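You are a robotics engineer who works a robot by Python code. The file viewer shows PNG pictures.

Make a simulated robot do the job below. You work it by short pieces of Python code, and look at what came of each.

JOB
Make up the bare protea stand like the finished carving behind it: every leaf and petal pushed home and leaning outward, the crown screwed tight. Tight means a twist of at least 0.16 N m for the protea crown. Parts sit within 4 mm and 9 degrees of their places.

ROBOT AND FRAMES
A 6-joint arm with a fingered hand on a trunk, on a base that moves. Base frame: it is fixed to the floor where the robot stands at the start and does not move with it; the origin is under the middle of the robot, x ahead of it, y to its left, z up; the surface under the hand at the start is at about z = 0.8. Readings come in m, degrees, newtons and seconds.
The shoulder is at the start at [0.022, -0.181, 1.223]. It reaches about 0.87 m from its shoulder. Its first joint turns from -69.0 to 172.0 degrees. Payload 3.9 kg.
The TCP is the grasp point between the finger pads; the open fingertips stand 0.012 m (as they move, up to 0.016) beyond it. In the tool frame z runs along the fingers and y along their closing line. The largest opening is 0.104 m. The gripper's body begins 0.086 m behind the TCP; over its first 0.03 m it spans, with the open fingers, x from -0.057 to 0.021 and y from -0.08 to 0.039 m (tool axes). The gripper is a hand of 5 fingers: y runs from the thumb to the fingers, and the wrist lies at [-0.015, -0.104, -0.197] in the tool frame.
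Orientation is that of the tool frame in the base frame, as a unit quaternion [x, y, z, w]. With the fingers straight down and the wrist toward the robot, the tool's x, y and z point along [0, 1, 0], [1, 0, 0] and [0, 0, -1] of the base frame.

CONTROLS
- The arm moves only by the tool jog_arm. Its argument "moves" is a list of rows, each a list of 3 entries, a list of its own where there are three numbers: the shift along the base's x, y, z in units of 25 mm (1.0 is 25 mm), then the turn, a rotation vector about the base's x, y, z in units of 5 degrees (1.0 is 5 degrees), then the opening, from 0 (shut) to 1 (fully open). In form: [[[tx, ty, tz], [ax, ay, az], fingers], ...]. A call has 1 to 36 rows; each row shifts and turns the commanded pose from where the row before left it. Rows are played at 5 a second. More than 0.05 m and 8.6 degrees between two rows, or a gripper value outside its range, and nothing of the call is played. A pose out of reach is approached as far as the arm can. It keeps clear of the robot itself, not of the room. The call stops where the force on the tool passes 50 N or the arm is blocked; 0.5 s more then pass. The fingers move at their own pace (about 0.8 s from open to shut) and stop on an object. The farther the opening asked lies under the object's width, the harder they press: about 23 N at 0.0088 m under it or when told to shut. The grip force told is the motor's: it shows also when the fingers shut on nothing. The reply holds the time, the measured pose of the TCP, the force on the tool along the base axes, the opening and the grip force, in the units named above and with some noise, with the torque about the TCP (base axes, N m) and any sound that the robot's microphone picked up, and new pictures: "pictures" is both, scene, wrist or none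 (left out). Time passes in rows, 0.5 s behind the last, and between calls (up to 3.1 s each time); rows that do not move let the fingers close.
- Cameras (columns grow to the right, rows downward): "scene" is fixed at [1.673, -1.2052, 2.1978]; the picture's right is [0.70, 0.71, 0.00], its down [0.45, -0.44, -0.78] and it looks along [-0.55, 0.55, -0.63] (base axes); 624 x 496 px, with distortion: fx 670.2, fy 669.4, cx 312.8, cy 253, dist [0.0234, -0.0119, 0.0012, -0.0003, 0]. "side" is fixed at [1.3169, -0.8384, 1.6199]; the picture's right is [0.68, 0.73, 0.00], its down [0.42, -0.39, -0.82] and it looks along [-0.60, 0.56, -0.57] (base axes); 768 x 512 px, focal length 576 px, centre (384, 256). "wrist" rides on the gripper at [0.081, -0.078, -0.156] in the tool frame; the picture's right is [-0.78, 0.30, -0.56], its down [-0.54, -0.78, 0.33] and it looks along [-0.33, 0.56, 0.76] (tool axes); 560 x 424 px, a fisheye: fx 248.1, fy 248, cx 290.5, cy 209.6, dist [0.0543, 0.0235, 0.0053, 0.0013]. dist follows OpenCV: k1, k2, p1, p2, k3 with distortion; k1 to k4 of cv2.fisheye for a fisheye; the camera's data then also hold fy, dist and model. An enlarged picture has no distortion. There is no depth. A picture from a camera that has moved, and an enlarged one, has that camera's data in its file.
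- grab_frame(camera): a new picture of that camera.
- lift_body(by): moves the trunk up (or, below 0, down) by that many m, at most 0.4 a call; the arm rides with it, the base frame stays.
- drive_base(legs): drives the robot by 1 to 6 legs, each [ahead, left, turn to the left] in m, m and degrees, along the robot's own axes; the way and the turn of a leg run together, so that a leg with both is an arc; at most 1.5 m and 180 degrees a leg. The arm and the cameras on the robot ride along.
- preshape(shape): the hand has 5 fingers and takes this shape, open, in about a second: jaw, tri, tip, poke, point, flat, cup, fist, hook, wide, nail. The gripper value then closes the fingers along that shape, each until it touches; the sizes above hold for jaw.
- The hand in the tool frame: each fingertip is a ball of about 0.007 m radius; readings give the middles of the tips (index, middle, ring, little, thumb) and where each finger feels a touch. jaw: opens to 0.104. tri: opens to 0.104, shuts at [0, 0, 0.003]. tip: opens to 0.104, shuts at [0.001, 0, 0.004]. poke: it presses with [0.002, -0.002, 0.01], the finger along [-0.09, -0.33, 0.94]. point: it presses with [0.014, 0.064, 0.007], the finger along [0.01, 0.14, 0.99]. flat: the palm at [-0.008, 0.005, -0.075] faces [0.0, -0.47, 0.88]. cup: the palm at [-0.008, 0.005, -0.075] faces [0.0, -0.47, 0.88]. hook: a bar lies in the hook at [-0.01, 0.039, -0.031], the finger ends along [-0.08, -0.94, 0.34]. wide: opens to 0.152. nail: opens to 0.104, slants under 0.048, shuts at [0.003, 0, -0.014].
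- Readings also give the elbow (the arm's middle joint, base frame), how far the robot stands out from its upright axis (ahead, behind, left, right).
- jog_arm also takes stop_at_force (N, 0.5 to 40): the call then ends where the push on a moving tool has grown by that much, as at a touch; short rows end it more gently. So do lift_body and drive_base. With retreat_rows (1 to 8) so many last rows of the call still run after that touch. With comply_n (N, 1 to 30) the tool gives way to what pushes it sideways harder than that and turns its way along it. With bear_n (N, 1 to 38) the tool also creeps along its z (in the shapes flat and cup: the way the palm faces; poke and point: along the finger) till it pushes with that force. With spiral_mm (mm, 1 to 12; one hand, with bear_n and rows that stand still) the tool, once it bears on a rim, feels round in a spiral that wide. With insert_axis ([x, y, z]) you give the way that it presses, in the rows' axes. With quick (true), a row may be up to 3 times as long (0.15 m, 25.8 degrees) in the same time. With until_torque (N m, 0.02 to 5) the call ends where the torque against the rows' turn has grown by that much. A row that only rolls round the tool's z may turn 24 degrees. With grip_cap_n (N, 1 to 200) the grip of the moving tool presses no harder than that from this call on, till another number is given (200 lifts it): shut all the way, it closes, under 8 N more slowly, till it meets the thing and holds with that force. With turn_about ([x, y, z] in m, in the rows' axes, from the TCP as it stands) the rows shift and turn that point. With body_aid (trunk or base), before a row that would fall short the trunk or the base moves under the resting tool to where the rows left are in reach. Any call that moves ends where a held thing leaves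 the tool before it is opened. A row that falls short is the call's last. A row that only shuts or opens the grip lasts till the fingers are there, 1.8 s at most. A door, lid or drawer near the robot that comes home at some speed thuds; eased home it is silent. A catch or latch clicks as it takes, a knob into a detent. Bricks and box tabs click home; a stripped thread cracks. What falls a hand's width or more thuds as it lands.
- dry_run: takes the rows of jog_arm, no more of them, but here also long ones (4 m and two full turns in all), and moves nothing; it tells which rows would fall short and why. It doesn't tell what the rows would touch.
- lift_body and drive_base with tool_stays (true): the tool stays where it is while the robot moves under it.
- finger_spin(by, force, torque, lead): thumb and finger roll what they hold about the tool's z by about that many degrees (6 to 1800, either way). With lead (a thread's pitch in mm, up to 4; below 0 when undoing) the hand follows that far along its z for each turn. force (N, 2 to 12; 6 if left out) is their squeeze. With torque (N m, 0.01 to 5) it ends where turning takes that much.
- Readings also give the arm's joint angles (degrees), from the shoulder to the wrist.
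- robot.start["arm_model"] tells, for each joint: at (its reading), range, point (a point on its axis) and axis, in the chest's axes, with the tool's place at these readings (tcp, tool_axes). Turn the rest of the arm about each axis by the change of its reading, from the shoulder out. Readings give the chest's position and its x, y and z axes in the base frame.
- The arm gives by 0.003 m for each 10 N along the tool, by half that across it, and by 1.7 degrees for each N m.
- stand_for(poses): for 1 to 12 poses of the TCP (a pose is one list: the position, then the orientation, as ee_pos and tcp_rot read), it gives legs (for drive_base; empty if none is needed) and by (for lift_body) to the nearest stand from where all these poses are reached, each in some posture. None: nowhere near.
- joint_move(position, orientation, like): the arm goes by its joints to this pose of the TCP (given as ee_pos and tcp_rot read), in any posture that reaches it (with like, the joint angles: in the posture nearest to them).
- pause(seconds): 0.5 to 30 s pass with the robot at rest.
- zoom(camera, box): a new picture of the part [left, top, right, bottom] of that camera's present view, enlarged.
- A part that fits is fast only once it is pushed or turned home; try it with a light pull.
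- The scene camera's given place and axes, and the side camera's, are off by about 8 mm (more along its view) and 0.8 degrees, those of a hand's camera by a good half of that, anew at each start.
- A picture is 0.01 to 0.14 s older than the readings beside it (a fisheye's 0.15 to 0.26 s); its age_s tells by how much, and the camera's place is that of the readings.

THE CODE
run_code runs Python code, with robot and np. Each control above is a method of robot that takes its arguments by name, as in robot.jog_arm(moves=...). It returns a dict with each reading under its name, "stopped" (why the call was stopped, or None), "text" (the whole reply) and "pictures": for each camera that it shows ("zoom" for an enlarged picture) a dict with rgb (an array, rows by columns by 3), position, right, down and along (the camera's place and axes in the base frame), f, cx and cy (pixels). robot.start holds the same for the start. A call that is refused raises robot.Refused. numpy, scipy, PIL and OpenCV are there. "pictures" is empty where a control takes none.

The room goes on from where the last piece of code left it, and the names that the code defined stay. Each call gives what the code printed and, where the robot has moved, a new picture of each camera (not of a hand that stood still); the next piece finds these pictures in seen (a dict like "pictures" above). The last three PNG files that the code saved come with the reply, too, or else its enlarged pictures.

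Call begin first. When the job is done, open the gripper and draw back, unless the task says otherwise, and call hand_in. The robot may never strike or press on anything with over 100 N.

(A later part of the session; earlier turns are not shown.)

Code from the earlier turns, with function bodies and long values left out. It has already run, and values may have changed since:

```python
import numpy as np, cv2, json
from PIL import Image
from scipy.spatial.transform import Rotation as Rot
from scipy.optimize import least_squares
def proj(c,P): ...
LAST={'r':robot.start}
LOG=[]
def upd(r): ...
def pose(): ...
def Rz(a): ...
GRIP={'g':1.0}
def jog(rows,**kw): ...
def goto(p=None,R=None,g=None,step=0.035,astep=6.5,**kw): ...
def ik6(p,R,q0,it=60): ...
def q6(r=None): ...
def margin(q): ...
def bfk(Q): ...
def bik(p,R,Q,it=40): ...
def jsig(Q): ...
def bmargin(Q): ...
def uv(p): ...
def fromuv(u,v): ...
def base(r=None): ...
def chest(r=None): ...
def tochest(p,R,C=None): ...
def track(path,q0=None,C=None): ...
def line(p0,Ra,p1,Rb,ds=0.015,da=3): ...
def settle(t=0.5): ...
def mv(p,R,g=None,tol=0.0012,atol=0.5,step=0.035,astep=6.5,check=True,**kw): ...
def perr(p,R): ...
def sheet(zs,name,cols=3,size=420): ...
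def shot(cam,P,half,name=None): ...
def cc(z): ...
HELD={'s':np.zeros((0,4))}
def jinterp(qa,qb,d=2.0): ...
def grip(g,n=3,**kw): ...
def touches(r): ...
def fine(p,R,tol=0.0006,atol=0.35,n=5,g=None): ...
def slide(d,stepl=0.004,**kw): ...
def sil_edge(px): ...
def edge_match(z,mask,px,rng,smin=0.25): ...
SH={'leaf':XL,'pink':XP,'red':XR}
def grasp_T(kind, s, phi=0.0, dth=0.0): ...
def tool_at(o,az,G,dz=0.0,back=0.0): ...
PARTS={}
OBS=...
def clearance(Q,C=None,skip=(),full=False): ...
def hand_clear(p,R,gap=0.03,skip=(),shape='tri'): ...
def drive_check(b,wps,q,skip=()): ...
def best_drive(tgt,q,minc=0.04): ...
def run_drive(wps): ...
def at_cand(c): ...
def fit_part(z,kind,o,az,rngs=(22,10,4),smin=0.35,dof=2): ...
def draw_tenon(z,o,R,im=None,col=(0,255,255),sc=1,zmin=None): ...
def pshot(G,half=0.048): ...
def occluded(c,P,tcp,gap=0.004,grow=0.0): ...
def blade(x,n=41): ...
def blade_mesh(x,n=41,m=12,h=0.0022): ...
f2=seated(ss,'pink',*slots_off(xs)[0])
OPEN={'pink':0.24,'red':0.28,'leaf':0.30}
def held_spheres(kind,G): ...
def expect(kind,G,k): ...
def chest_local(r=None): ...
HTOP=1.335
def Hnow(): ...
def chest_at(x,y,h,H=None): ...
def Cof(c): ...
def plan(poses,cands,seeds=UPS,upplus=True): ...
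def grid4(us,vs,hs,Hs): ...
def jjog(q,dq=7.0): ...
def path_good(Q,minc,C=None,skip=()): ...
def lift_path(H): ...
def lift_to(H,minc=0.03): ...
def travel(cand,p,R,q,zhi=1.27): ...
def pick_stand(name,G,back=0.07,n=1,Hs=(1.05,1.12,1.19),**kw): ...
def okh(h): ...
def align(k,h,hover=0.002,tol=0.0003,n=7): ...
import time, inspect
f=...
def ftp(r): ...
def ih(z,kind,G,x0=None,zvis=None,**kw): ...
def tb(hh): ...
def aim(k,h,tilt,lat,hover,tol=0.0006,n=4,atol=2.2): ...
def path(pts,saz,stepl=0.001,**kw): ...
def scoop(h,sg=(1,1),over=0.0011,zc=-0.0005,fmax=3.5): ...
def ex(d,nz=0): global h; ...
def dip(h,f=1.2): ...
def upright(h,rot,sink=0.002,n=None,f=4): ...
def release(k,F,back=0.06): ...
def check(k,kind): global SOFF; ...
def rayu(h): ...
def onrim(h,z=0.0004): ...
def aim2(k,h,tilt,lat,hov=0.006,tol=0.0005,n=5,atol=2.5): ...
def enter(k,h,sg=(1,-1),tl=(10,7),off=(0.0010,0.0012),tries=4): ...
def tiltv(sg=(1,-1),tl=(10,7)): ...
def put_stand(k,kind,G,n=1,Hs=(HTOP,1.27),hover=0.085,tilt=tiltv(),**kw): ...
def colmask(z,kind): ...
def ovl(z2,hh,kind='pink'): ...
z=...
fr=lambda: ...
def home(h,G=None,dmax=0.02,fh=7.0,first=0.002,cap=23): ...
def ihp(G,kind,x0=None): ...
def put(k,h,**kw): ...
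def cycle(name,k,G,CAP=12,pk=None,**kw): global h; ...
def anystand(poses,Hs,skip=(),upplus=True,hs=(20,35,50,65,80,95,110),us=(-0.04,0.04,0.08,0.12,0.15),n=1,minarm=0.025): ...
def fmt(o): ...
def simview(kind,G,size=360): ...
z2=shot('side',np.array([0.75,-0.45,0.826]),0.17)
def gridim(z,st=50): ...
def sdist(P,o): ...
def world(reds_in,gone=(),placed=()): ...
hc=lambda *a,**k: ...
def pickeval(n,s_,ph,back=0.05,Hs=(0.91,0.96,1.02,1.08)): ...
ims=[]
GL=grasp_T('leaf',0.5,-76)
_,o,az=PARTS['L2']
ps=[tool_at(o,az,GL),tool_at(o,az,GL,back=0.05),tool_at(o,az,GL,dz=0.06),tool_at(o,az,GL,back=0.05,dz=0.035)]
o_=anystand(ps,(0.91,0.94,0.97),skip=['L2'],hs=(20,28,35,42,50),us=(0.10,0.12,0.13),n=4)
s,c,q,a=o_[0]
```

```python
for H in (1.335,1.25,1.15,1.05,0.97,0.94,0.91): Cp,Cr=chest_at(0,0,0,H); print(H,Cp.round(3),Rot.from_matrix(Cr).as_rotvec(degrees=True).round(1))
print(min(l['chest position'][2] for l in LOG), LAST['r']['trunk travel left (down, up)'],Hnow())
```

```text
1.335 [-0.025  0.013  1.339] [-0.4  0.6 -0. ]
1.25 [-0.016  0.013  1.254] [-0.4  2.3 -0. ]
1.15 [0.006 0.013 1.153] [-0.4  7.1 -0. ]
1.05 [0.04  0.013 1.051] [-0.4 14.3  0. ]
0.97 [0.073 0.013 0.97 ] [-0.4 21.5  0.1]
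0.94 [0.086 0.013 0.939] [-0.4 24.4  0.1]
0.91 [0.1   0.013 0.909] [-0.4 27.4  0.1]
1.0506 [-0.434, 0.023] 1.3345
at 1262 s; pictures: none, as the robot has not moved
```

```python
def column(cand,p,R,q,minc=0.03,dzs=(0.0,0.05,0.1,0.15,0.2),rng=0.24,skip=(),minlast=None):
    """a spot (low end pc) where the trunk can go up and down with the tool, and a clear way pc -> over p -> p"""
    C=Cof(cand); q1,ok=ik6(*tochest(p,R,C),q); assert ok; c1=clearance(q1,C,skip)[0]; ml=min(0.02,c1-0.003) if minlast is None else minlast; opts=[]
    g=np.arange(-rng,rng+1e-6,0.04); D=sorted([(np.hypot(a,b)+0.6*dz,a,b,dz) for a in g for b in g for dz in dzs]); upq={}
    for _,a,b,dz in D:
        pu=p+[0,0,dz]
        if dz not in upq:
            Q=track(line(p,R,pu,R),q1,C); upq[dz]=Q[-1] if path_good(Q,ml,C,skip) else None
        if upq[dz] is None: continue
        pc=pu+[a,b,0]; Q=track(line(pu,R,pc,R,0.03),upq[dz],C)
        if not path_good(Q,min(minc,clearance(upq[dz],C,skip)[0]-0.002),C,skip): continue
        qt=Q[-1]; good=True; CQ=[]
        for Hh in np.linspace(cand[3],HTOP,12):
            Cc=Cof(cand[:3]+(Hh,)); q2,ok=ik6(*tochest(pc+[0,0,Hh-cand[3]],R,Cc),qt)
            if not ok or margin(q2)<6 or jsig(q2[None])[0]<0.032 or np.abs(q2-qt).max()>20 or q2[1]<92: good=False; break
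            qt=q2; CQ.append((qt,Cc))
        if good and all(clearance(a_,b_,skip)[0]>minc for a_,b_ in CQ): return pc,pu,qt
    return None
def lift_to(H,minc=0.03):
    if abs(H-Hnow())<0.015: return
    c=lift_path(H)
    if c is None or c<min(minc,clearance(q6())[0]-0.003): raise RuntimeError('lift not clear %s'%c)
    d=H-Hnow()
    for part in ([d] if abs(d)<0.39 else [d/2,d/2]):
        r=upd(robot.lift_body(by=float(part)))
        if r['stopped']: raise RuntimeError('lift stopped '+r['stopped'])
def go_top(cand,qt):
    def swing():
        Q=jinterp(q6(),qt,3)
        if not path_good(Q,0.035): return False
        jjog(qt); return True
    if at_cand(cand): assert swing(),'swing not clear'
    else:
        w=best_drive(cand,qt)
        if w is not None and swing(): run_drive(w)
        else:
            w=best_drive(cand,q6()); assert w is not None,'no drive'; run_drive(w); assert swing(),'swing not clear'
t0=time.time(); s,c,q,a=o_[1]; col=column(c,*ps[3],q); print(c,ps[3][0],col,time.time()-t0)
pc,pu,qt=col; cback=(0.0,)+c[1:]; sh=np.r_[np.array(fromuv(*cback[:2]))-np.array(fromuv(*c[:2])),0]
print([clearance(ik6(*tochest(pc+sh+[0,0,Hh-c[3]],ps[3][1],Cof(cback[:3]+(Hh,))),qt)[0],Cof(cback[:3]+(Hh,))) for Hh in (1.33,1.2,1.1,1.0,0.94)])
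print(path_good(jinterp(q6(),qt,3),0.035),q6(),best_drive(cback,qt))
```

```text
(0.12, -0.075, 42.0, 0.94) [ 0.9383 -0.3556  0.9164] None 12.781857252120972
Traceback (most recent call last):
  File "code149", line 40, in <module>
    pc,pu,qt=col; cback=(0.0,)+c[1:]; sh=np.r_[np.array(fromuv(*cback[:2]))-np.array(fromuv(*c[:2])),0]
    ^^^^^^^^
TypeError: cannot unpack non-iterable NoneType object
at 1262 s; pictures: none, as the robot has not moved
```

```python
def column(cand,qa,Hto=HTOP,minc=0.035,skip=(),N=2500,seed=0,ztop=1.2):
    """posture qc (trunk low) from which the trunk can rise to Hto with the tool, joined to qa by a clear joint line"""
    rs=np.random.RandomState(seed); C=Cof(cand); Q0=qa+rs.randn(N,6)*np.array([22,14,24,22,18,18])*rs.uniform(0.2,1.3,(N,1)); Q0[0]=qa
    Q0=Q0[(bmargin(Q0)>7)&(Q0[:,1]>95)&(Q0[:,4]>15)]; P,Rm,_,_=bfk(Q0); Pw=C[0]+P@C[1].T; Rw=C[1]@Rm; Q=Q0.copy(); idx=np.where(Pw[:,2]+Hto-cand[3]>ztop)[0]; steps=[]
    for Hh in np.linspace(cand[3],Hto,10):
        Cp,Cr=Cof(cand[:3]+(Hh,)); pc=(Pw[idx]+[0,0,Hh-cand[3]]-Cp)@Cr; Qn,ok=bik(pc,Cr.T@Rw[idx],Q[idx],10)
        ok&=(bmargin(Qn)>7)&(jsig(Qn)>0.035)&(np.abs(Qn-Q[idx]).max(1)<20)&(Qn[:,1]>93)&(Qn[:,4]>15); Q[idx]=Qn; idx=idx[ok]; steps.append((Q.copy(),(Cp,Cr)))
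    ca=clearance(qa,C,skip)[0]
    for i in idx[np.argsort(np.linalg.norm(Q0[idx]-qa,axis=1))][:400]:
        if all(clearance(Qs[i],Cc,skip)[0]>minc for Qs,Cc in steps[:6]) and path_good(jinterp(qa,Q0[i],2.5),min(minc,ca-0.002),C,skip): return Q0[i],Q[i]
    return None
t0=time.time(); s,c,q,a=o_[1]; C=Cof(c); p,R=ps[3]; qa,ok=ik6(*tochest(p+[0,0,0.04],R,C),q); print(ok,qa.round(),clearance(qa,C))
col=column(c,qa); print(np.round(col),time.time()-t0)
qc,qt=col; cback=(0.0,)+c[1:]
print(path_good(jinterp(q6(),qt,3),0.035),q6(),best_drive(cback,qt),clearance(qc,Cof(cback)),C[0]+C[1]@bfk(qc[None])[0][0])
```

```text
True [-25. 135.  22. -79.  81. 120.] (0.038849403385371184, 'L2')
[[ 46. 133.  65. -86.  77. 119.]
 [  0. 139.  53. -75.  66. 121.]] 0.5255181789398193
True [ -16.9  120.2   59.7  -79.6   76.  -111.7] [(np.float64(-0.012637500000000001), np.float64(-0.0739275), np.float64(50.7)), (np.float64(-0.012637500000000001), np.float64(-0.0739275), 42.0)] (0.19167239959051552, 't1') [ 0.8158 -0.3422  1.1818]
at 1262 s; pictures: none, as the robot has not moved
```

```python
go_top(cback,qt); print(q6(),base(),LAST['r']['stands out'])
for H in (1.12,1.02,0.94):
    lift_to(H); r=LAST['r']; Cm=chest_at(*base()); 
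    print(H,r['chest position'],Cm[0].round(4),np.degrees(np.arcsin(-np.array(r['chest axes'])[0][2])).round(1),np.degrees(np.arcsin(-Cm[1][2,0])).round(1),r['stands out'],q6(),pose()[0],r['trunk travel left (down, up)'])
z=shot('side',np.r_[base()[:2],0.85],0.45); z2=shot('scene',np.r_[base()[:2],0.85],0.5); sheet([z,z2],'a.png',2,760)
```

```text
[ -2.2 140.9  52.8 -72.5  65.8 122.6] [-0.0112 -0.0718 41.5   ] [0.452, 0.318, 0.284, 0.667]
1.12 [0.0019, -0.0695, 1.1189] [-0.0086 -0.0517  1.1213] 8.6 9.1 [0.45, 0.318, 0.284, 0.667] [ 14.5 138.9  58.1 -77.1  69.  122.5] [ 0.709  -0.2993  1.3658] [-0.217, 0.241]
1.02 [0.0306, -0.0428, 1.0083] [ 0.0222 -0.0245  1.009 ] 17.2 17.9 [0.45, 0.318, 0.284, 0.666] [ 29.4 138.2  59.5 -78.8  72.9 119.7] [ 0.7078 -0.2988  1.2681] [-0.118, 0.339]
0.94 [0.0561, -0.0196, 0.926] [ 0.0495 -0.0004  0.9252] 24.7 25.8 [0.449, 0.318, 0.284, 0.666] [ 40.9 138.6  58.7 -78.8  76.1 116.3] [ 0.7094 -0.3002  1.1992] [-0.049, 0.408]
at 1281 s; pictures: scene, wrist, side, a.png
```

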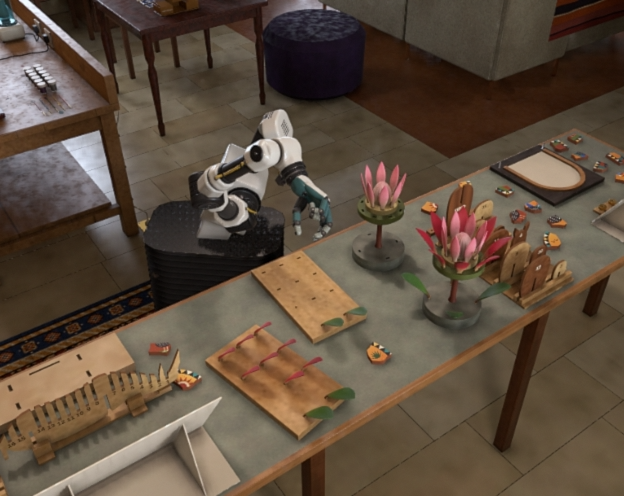

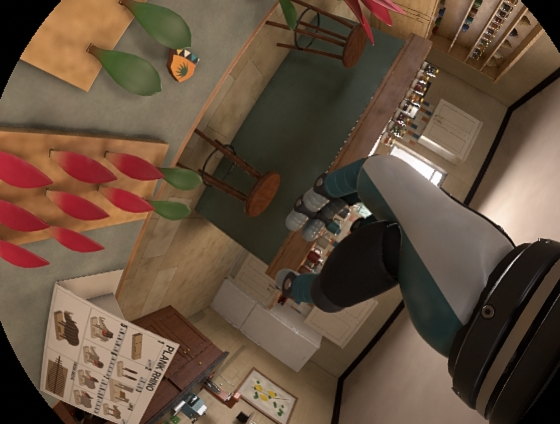

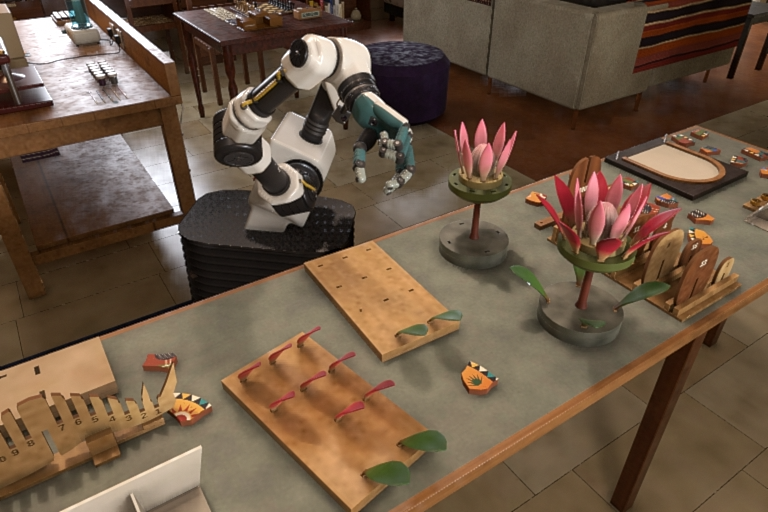

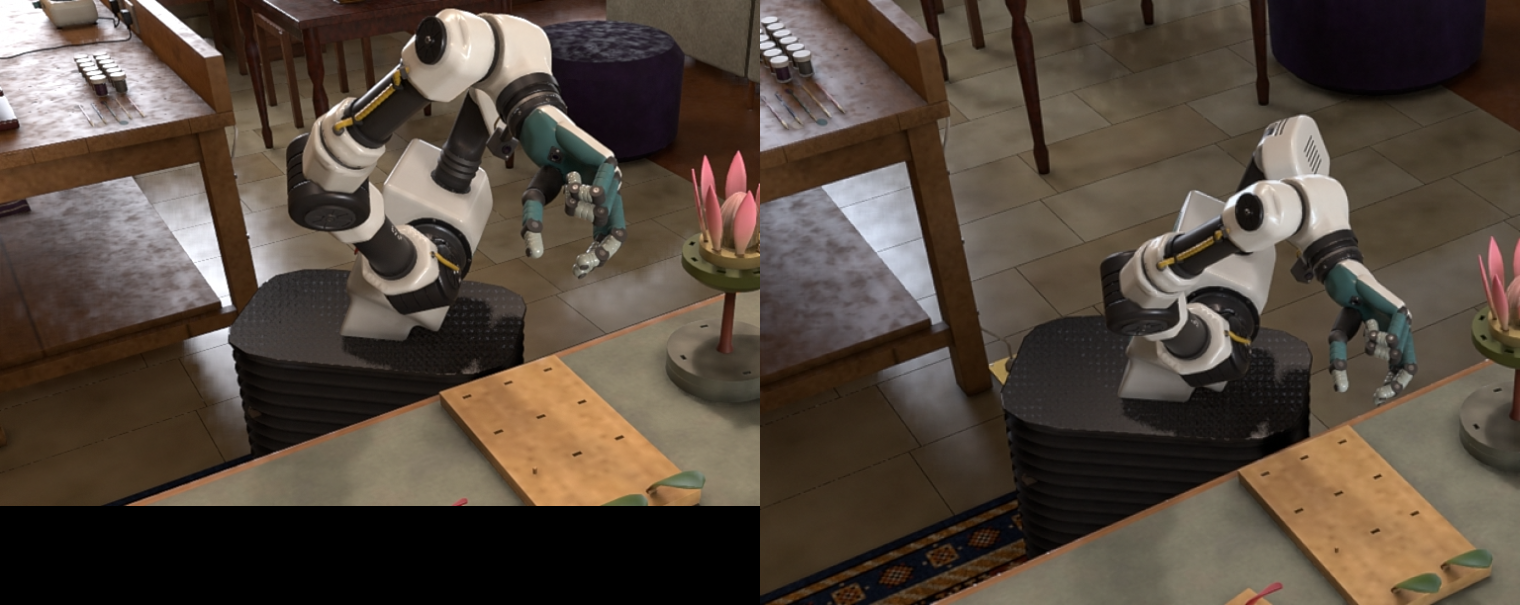

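```python
print(chest()[0]-chest_at(*base())[0], (bfk(q6()[None])[0][0]@chest()[1].T+chest()[0]-pose()[0]))
c=c[:3]+(Hnow(),); w=[(*fromuv(c[0],c[1]),base()[2])]; print(drive_check(base(),w,q6())); run_drive(w); print(base(),uv(base()))
p,R=ps[3]; qa,ok=ik6(*tochest(p+[0,0,0.05],R),qa); print(ok,qa.round(),clearance(jinterp(q6(),qa,2.5),full=True),path_good(jinterp(q6(),qa,2.5),0.035))
if ok and path_good(jinterp(q6(),qa,2.5),0.035):
    jjog(qa); settle(); print(pose()[0],p)
    mid=o+Rz(az).apply(blade(SH['leaf'],5)[0][1]); z=shot('wrist',mid,0.075); f=fit_part(z,'leaf',o,az,(30,12,4),smin=0.15); print((f['d']*[1e3,1e3,1]).round(1),f['n'],f['mad'])
    z2=shot('side',mid+[0,0.02,0.02],0.11); f2=fit_part(z2,'leaf',o,az,(12,4),smin=0.15); print((f2['d']*[1e3,1e3,1]).round(1),f2['n'],f2['mad'])
    sheet([f['im'],f2['im']],'a.png',2,700); print(clearance(q6(),full=True))
```

```text
[ 0.0054 -0.0012  0.0001] [-0.0007  0.0006 -0.0005]
(0.16152504192433537, 't1')
[ 0.1071 -0.0934 41.8   ] [ 0.1213 -0.074 ]
True [-21. 136.  23. -81.  83. 119.] [(0.0455, 'L2'), (0.0853, 'L0'), (0.0859, 'M12')] True
[ 0.9371 -0.3528  0.9675] [ 0.9383 -0.3556  0.9164]
[-4.5  6.5  1.3] 66 0.41013582643402663
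[ 2.2  1.8 -0.8] 82 0.3665306839886354
[(0.0468, 'L2'), (0.0854, 'L0'), (0.0857, 'M12')]
at 1287 s; pictures: scene, wrist, side, a.png
```

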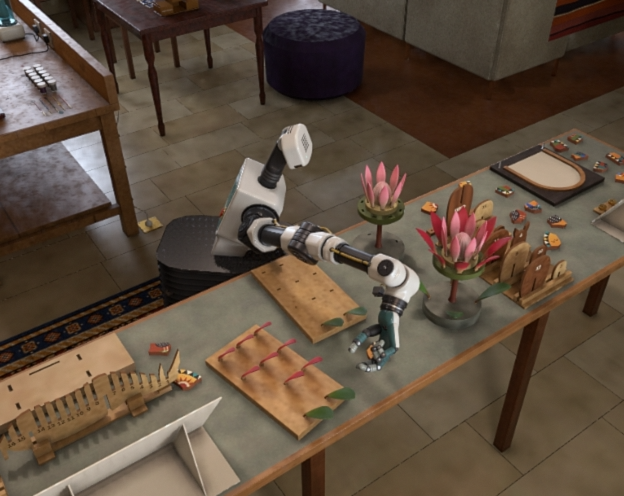

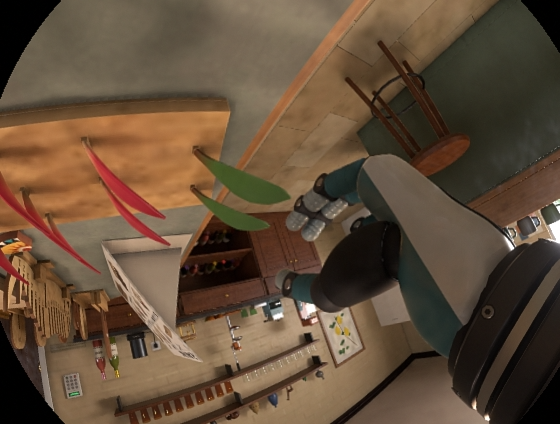

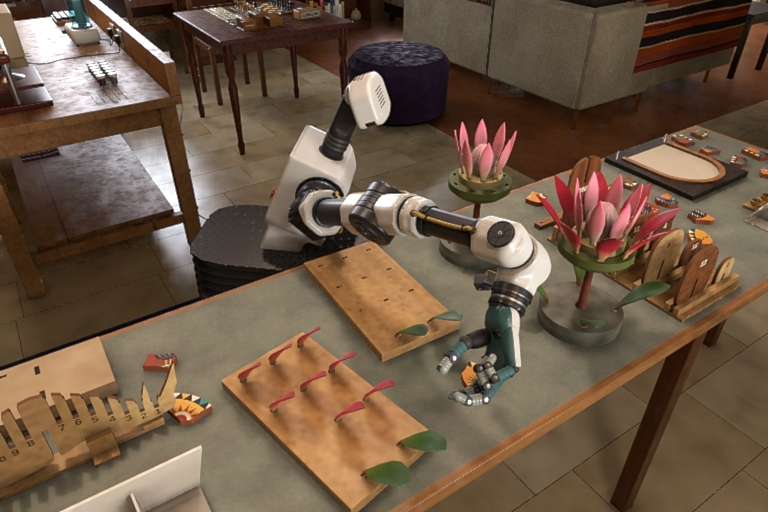

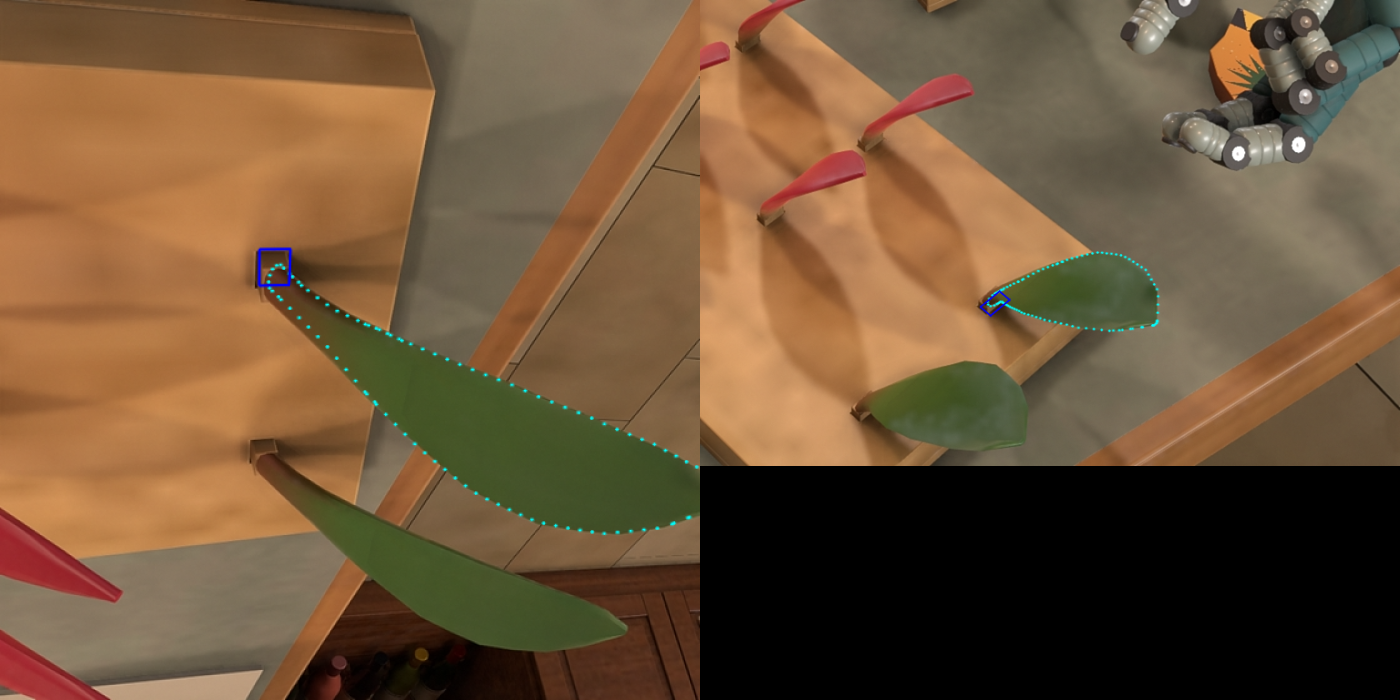

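```python
def fit_multi(zs,kind,o,az,rngs=(30,12,4),smin=0.18,sz=0.004,x0=None):
    M=blade_mesh(SH[kind]); Mf=M.reshape(-1,3); x=np.zeros(6) if x0 is None else np.array(x0); cs=[cc(z) for z in zs]; masks=[colmask(z,kind) for z in zs]; piv=np.array([0,0,-0.007])
    def W(x,P): return o+x[:3]+Rz(az+x[3]).apply(Rot.from_rotvec(np.radians([x[4],x[5],0])).apply(P-piv)+piv)
    for rg in rngs:
        ms=[]
        for z,c,mk in zip(zs,cs,masks):
            Pw=W(x,Mf); m=edge_match(z,mk,proj(c,Pw).reshape(*M.shape[:2],2),rg,smin).reshape(-1,5)
            if len(m) and z['cam']=='wrist': m=m[~occluded(c,Pw[m[:,0].astype(int)],z['tcp'],GRIP['g']*0.104,0.001)]
            ms.append(m)
        f=lambda x:np.r_[np.concatenate([((proj(c,W(x,Mf[m[:,0].astype(int)]))-m[:,1:3])*m[:,3:5]).sum(1)/3 for c,m in zip(cs,ms)]),x[2]/sz,x[3]/1.0,x[4]/1.0,x[5]/1.0]
        s=least_squares(f,x,x_scale=[.001]*3+[1]*3,loss='soft_l1',f_scale=max(0.5,rg/12)); x=s.x
    ims=[]
    for z,c in zip(zs,cs):
        im=np.asarray(z['rgb']).copy(); px=proj(c,W(x,Mf)); idx,_=sil_edge(px.reshape(*M.shape[:2],2))
        for u,v in px[idx]: cv2.circle(im,(int(u*16),int(v*16)),12,(0,255,255),-1,cv2.LINE_AA,4)
        draw_tenon(z,W(x,np.zeros(3)),Rz(az+x[3])*Rot.from_rotvec(np.radians([x[4],x[5],0])),im,zmin=0); ims.append(im)
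    return dict(o=o+x[:3],x=x,n=[len(m) for m in ms],mad=float(np.median(np.abs(s.fun[:-4]))*3),ims=ims)
zA=shot('wrist',o+Rz(az).apply(blade(SH['leaf'],5)[0][2])*0.9,0.085)
fa=fit_multi([zA],'leaf',o,az); print((fa['x']*[1e3,1e3,1e3,1,1,1]).round(1),fa['n'],fa['mad'])
p,R=tool_at(fa['o'],az,GL,back=0.05,dz=0.012); Q=track(line(*pose(),p,R)); print(clearance(Q,full=True),bmargin(Q).min(),jsig(Q).min())
r=goto(p,R,step=0.01,stop_at_force=3); settle()
zB=shot('wrist',fa['o']+Rz(az).apply(blade(SH['leaf'],5)[0][2])*0.9,0.08)
fb=fit_multi([zB],'leaf',o,az,x0=fa['x']); print((fb['x']*[1e3,1e3,1e3,1,1,1]).round(1),fb['n'],fb['mad'])
fm=fit_multi([zA,zB],'leaf',o,az,x0=fa['x']); print((fm['x']*[1e3,1e3,1e3,1,1,1]).round(1),fm['n'],fm['mad'])
z2=shot('side',pose()[0]+[0,-0.02,0],0.07); im=np.asarray(z2['rgb']).copy(); p,R=pose()
for f_ in np.array(LAST['r']['fingertips']):
    u,v=proj(cc(z2),p+R.apply(f_))[0]; cv2.circle(im,(int(u),int(v)),int(0.007/np.linalg.norm(p-cc(z2)['position'])*z2['f']),(255,255,0),1,cv2.LINE_AA)
sheet(fm['ims']+[im],'a.png',3,520)
```

```text
[-3.5  4.7 -1.1  0.3  0.1  0.2] [82] 0.4392449914823985
[(0.0194, 'L2'), (0.0213, 'L0'), (0.0352, 't2')] 11.430509202068123 0.045739908097801374
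[-4.8 10.1 -1.5  0.2  0.3 -0.1] [71] 0.6476183713032047
[-1.2  0.4 -2.8  0.1 -0.9  0.2] [82, 71] 0.7551700059717381
at 1291 s; pictures: scene, wrist, side, a.png
```

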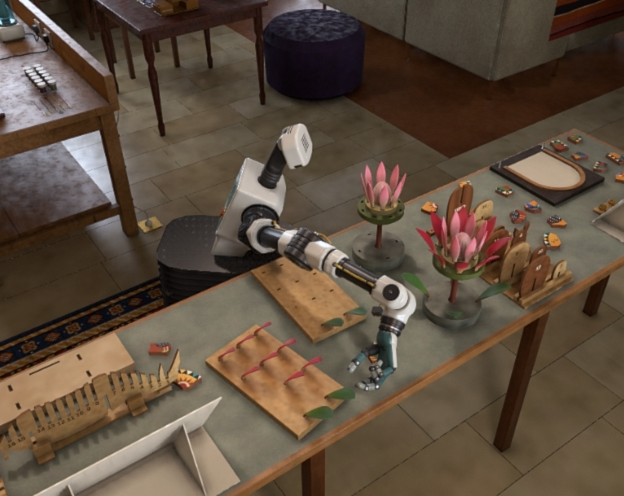

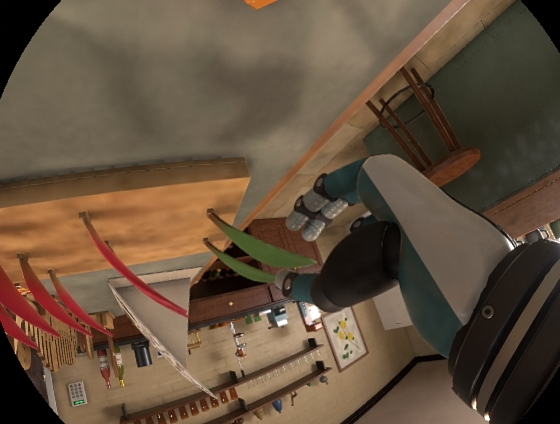

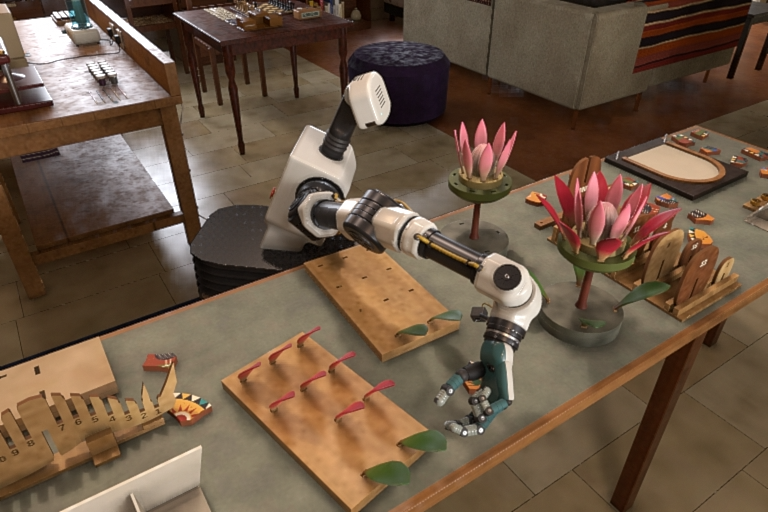

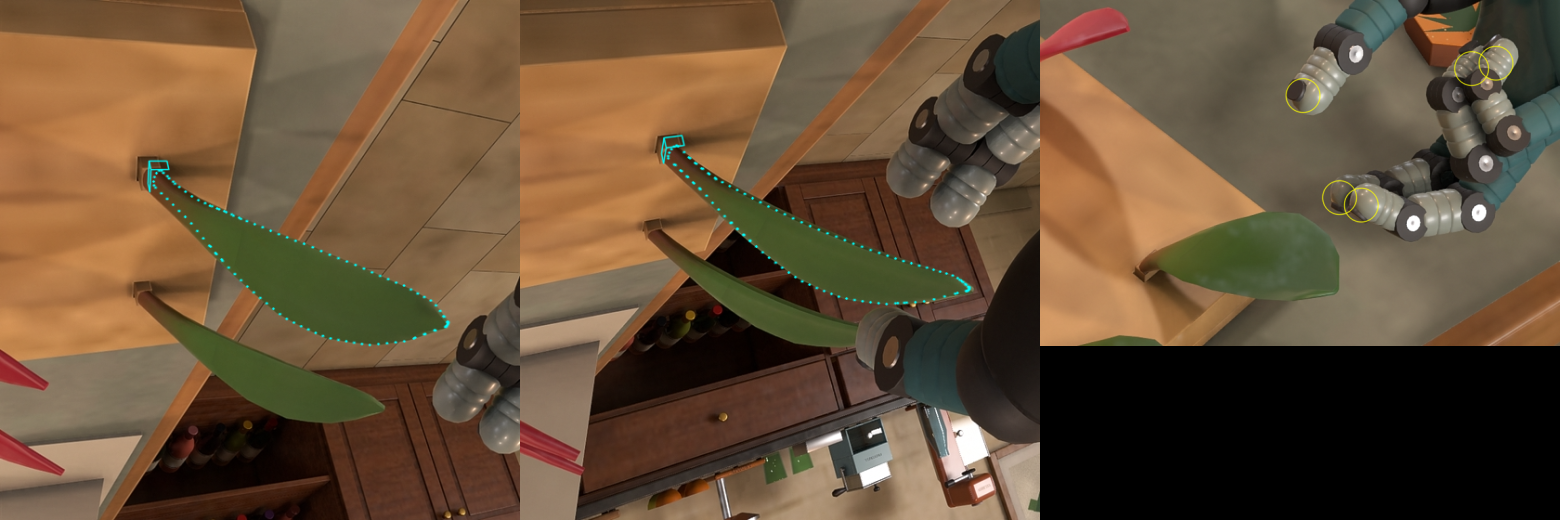

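```python
oL=fm['o']+[-0.0005,0.001,0.0003]
p,R=tool_at(oL,az,GL,back=0.045); r=goto(p,R,step=0.006,stop_at_force=2.5); assert not r['stopped']
pg,Rg=tool_at(oL,az,GL); Q=track(line(*pose(),pg,Rg)); print(clearance(Q,skip=['L2'],full=True),bmargin(Q).min(),jsig(Q).min())
r=slide(pg-pose()[0],0.005,stop_at_force=2); settle(); print(r['stopped'],touches(LAST['r']),perr(pg,Rg))
zC=shot('wrist',oL+Rz(az).apply(blade(SH['leaf'],5)[0][2])*0.9,0.07)
fm=fit_multi([zA,zB,zC],'leaf',o,az,x0=fm['x'],rngs=(12,4)); print((fm['x']*[1e3,1e3,1e3,1,1,1]).round(1),fm['n'],fm['mad'])
z3=shot('side',pose()[0],0.06); z4=shot('scene',pose()[0],0.06)
sheet([fm['ims'][2],z3,z4],'a.png',3,520)
```

```text
[(0.0147, 't2'), (0.0169, 'table'), (0.0194, 'L0')] 16.572739258335815 0.05519579188455399
None [] (array([ 1.0975, -0.826 , -1.1105]), array([ 0.6024,  0.1349, -0.2527]))
[-0.9  0.2 -3.   0.1 -0.9  0.1] [82, 72, 34] 0.8195614718955445
at 1296 s; pictures: scene, wrist, side, a.png
```

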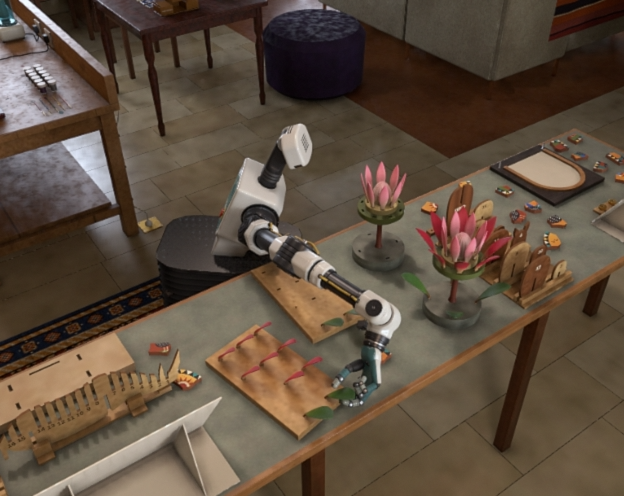

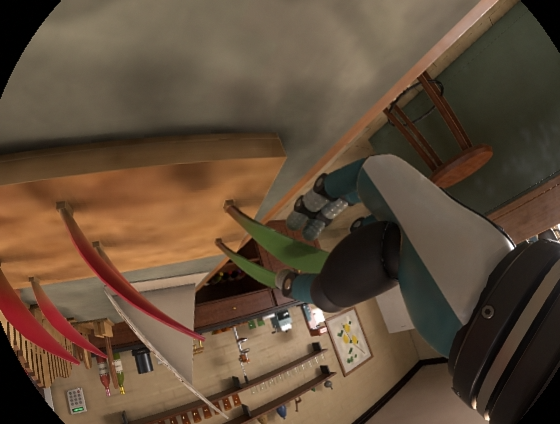

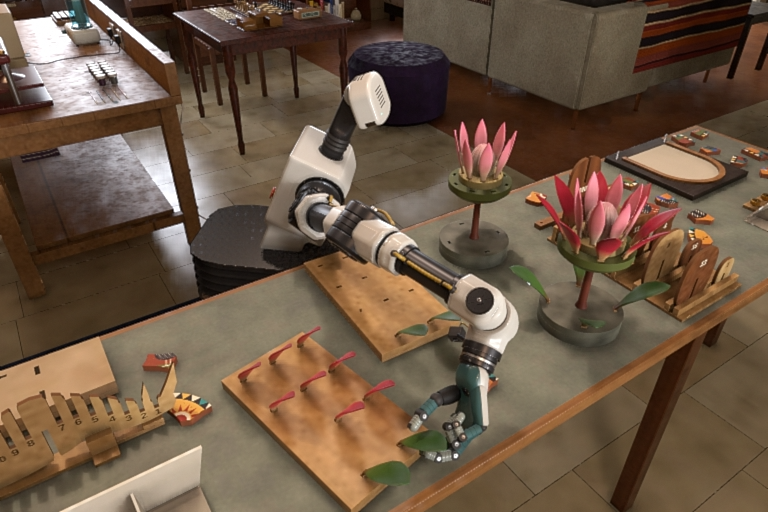

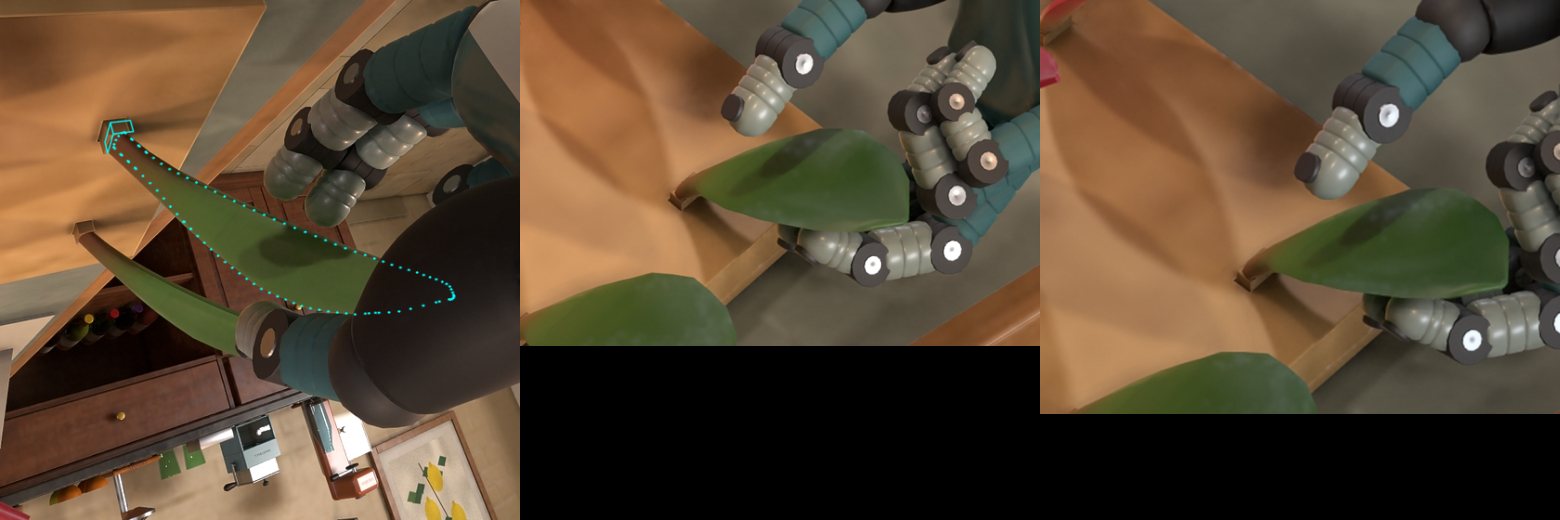

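```python
e=fine(pg+Rg.apply([0,0.0007,0]),Rg,0.0008,0.5,3)
r=jog([[[0,0,0],[0,0,0],g] for g in (0.2,0.14,0.09,0.06,0.03,0.0,0.0,0.0,0.0)],grip_cap_n=12); print('  closed',r['finger_gap'],r['grasp_force'],r['mean force'],touches(r))
zD=shot('wrist',oL+Rz(az).apply(blade(SH['leaf'],5)[0][2])*0.6,0.06)
assert r['finger_gap']>0.0012
r=slide([0,0,0.024],0.002,stop_at_force=5); print(r['stopped'])
if not r['stopped']:
    PARTS['L2'][1]=None; HELD.update(s=held_spheres('leaf',GL),name='L2',G=GL,kind='leaf',o=oL)
    r=slide([0,0,0.02],0.005,stop_at_force=5); settle(); ftp(LAST['r'])
zE=pshot(GL,0.06); z3=shot('side',pose()[0],0.07)
sheet([zD,zE,z3],'a.png',3,520)
```

```text
closed 0.0113 11.9 [-0.33, 0.17, 0.16] ['touch: [[0.0086, 0.0046, 0.0045], [-0.0098, 0.0054, 0.003], -, -, [0.0018, -0.0032, 0.0016]]']
None
1303.7 [ 8.1 10.2  4.6] [-8.8  9.4  3.3] [ 0.8 -7.5  1.9] 12.6 0.0085
at 1304 s; pictures: scene, wrist, side, a.png
```

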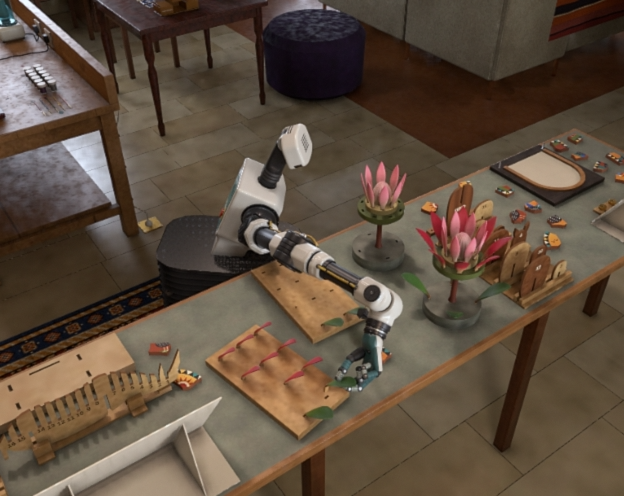

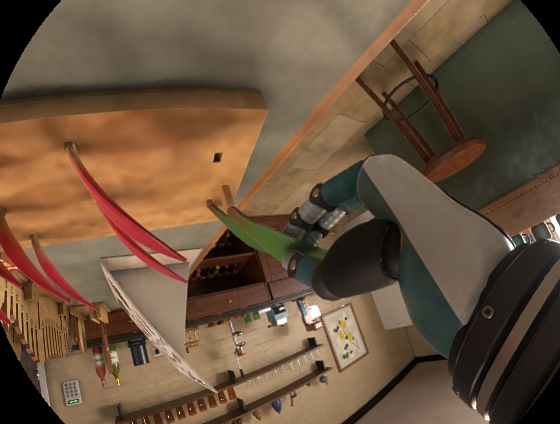

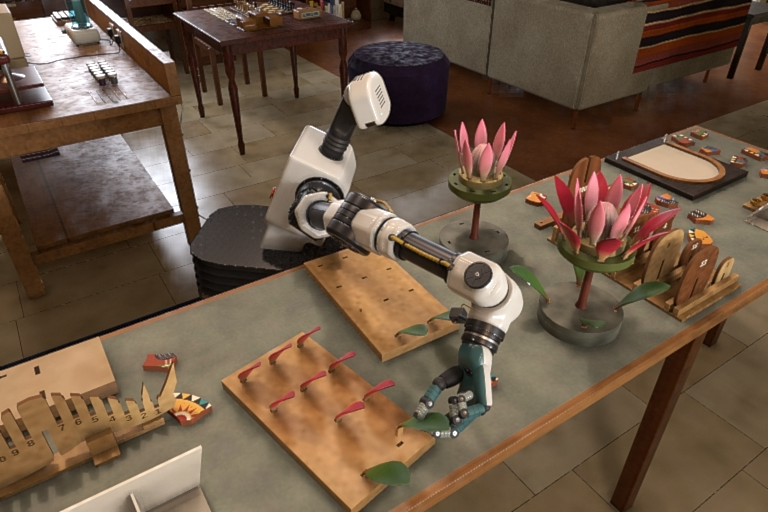

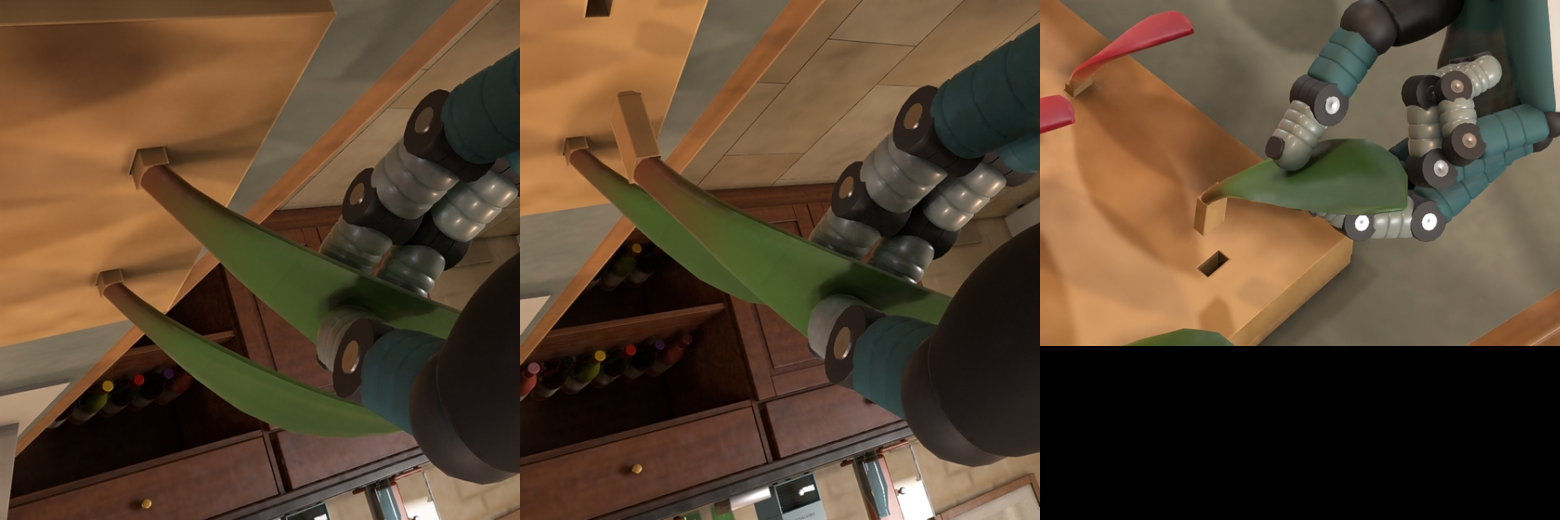

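```python
p,R=pose(); p2=p+R.apply([0,0,-0.04])+[-0.01,0,0.04]; Q=track(line(p,R,p2,R)); print(clearance(Q,full=True),bmargin(Q).min(),jsig(Q).min())
mv(p2,R,step=0.012); settle(); zF=pshot(GL,0.06); zS=shot('side',pose()[0],0.07)
Image.fromarray(gridim(zA)).save('a.png'); Image.fromarray(gridim(zF)).save('b.png'); Image.fromarray(gridim(zS)).save('c.png')
```

```text
[(0.0276, 'R7'), (0.0312, 't2'), (0.0517, 'table')] 12.845744246511885 0.05250622918992186
at 1306 s; pictures: scene, wrist, side, a.png, b.png, c.png
```

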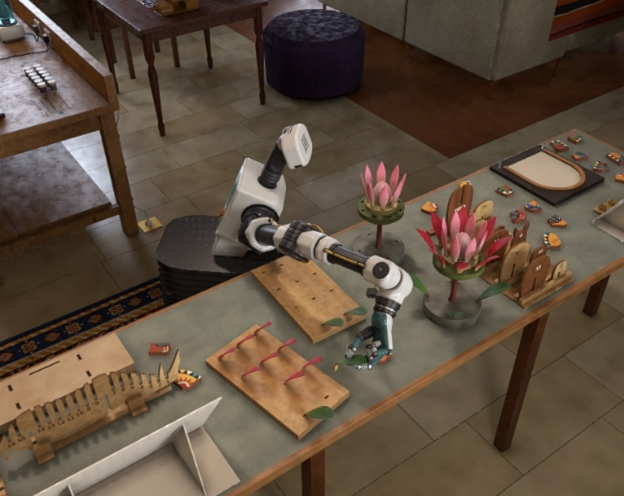

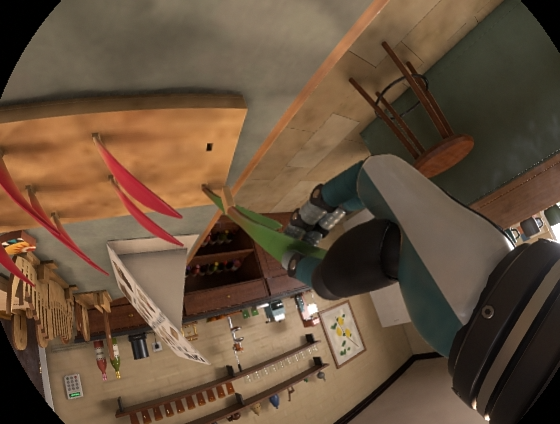

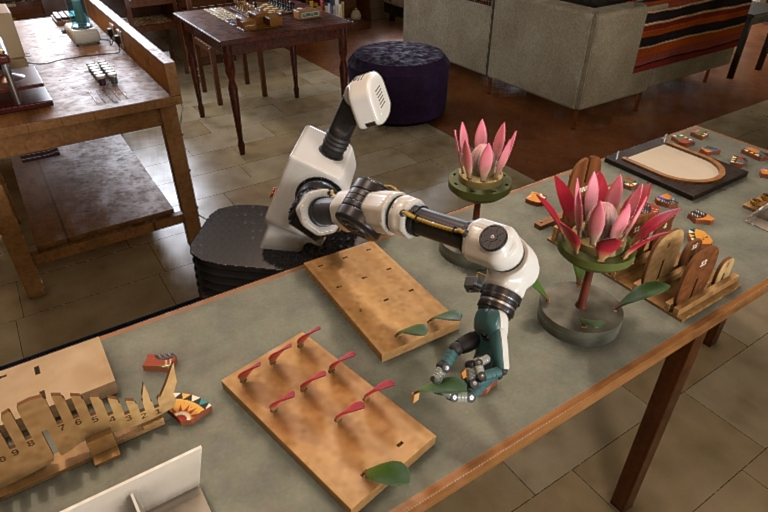

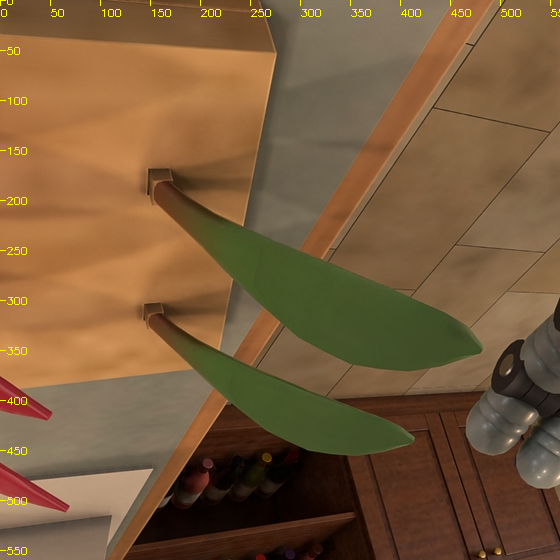

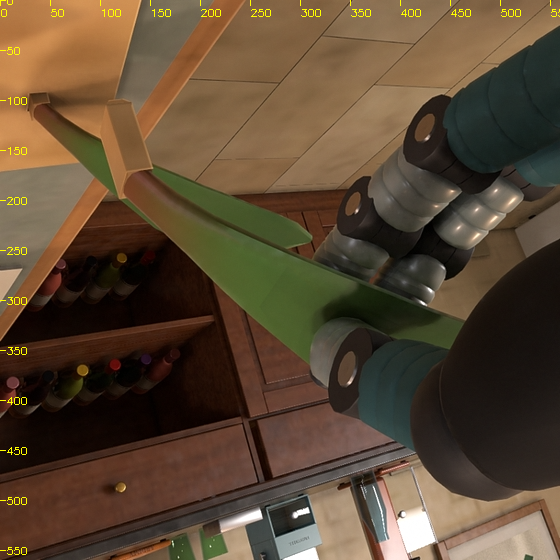

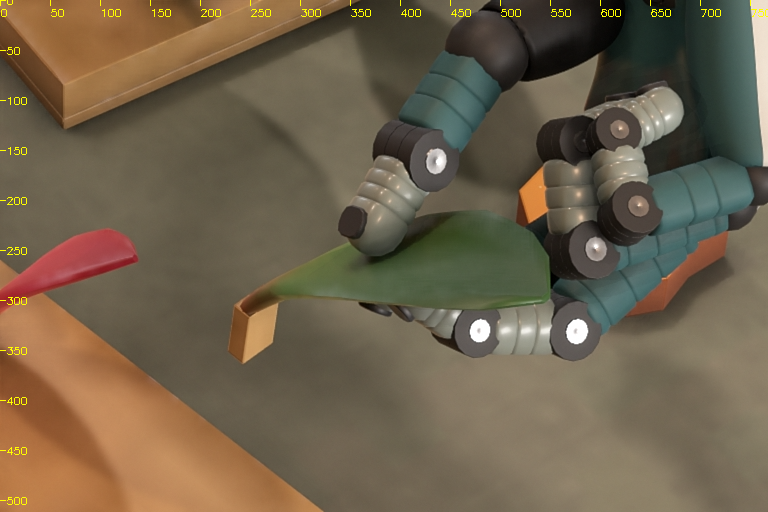

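```python
def crop_at(z,P,half=30,sc=8):
    u,v=np.round(proj(cc(z),P)[0]).astype(int); im=np.pad(np.asarray(z['rgb']),((half,half),(half,half),(0,0)))[v:v+2*half,u:u+2*half]
    im=cv2.resize(im,None,fx=sc,fy=sc,interpolation=cv2.INTER_CUBIC); im=np.clip(im.astype(float)*1.5,0,255).astype(np.uint8)
    for a in range((u-half)//10*10+10,u+half,10): x=int((a-u+half+0.5)*sc); cv2.line(im,(x,0),(x,8),(255,255,0),1); cv2.putText(im,str(a),(x-12,20),0,0.4,(255,255,0),1)
    for a in range((v-half)//10*10+10,v+half,10): y=int((a-v+half+0.5)*sc); cv2.line(im,(0,y),(8,y),(255,255,0),1); cv2.putText(im,str(a),(10,y+4),0,0.4,(255,255,0),1)
    return im
o3=PARTS['L3'][1]; dO=oL-o
zS3=shot('side',o3+[0.04,0,0.04],0.06); zS1=shot('side',(PARTS['L0'][1]+PARTS['L1'][1])/2+[0.04,0,0.04],0.08)
VW=[(zA,oL),(zB,oL),(zC,oL),(zA,o3+dO),(zS3,o3),(zS1,PARTS['L1'][1])]
sheet([crop_at(z,P+[-0.001,0,0.003]) for z,P in VW],'a.png',3,480)
```

```text
at 1306 s; pictures: a.png
```

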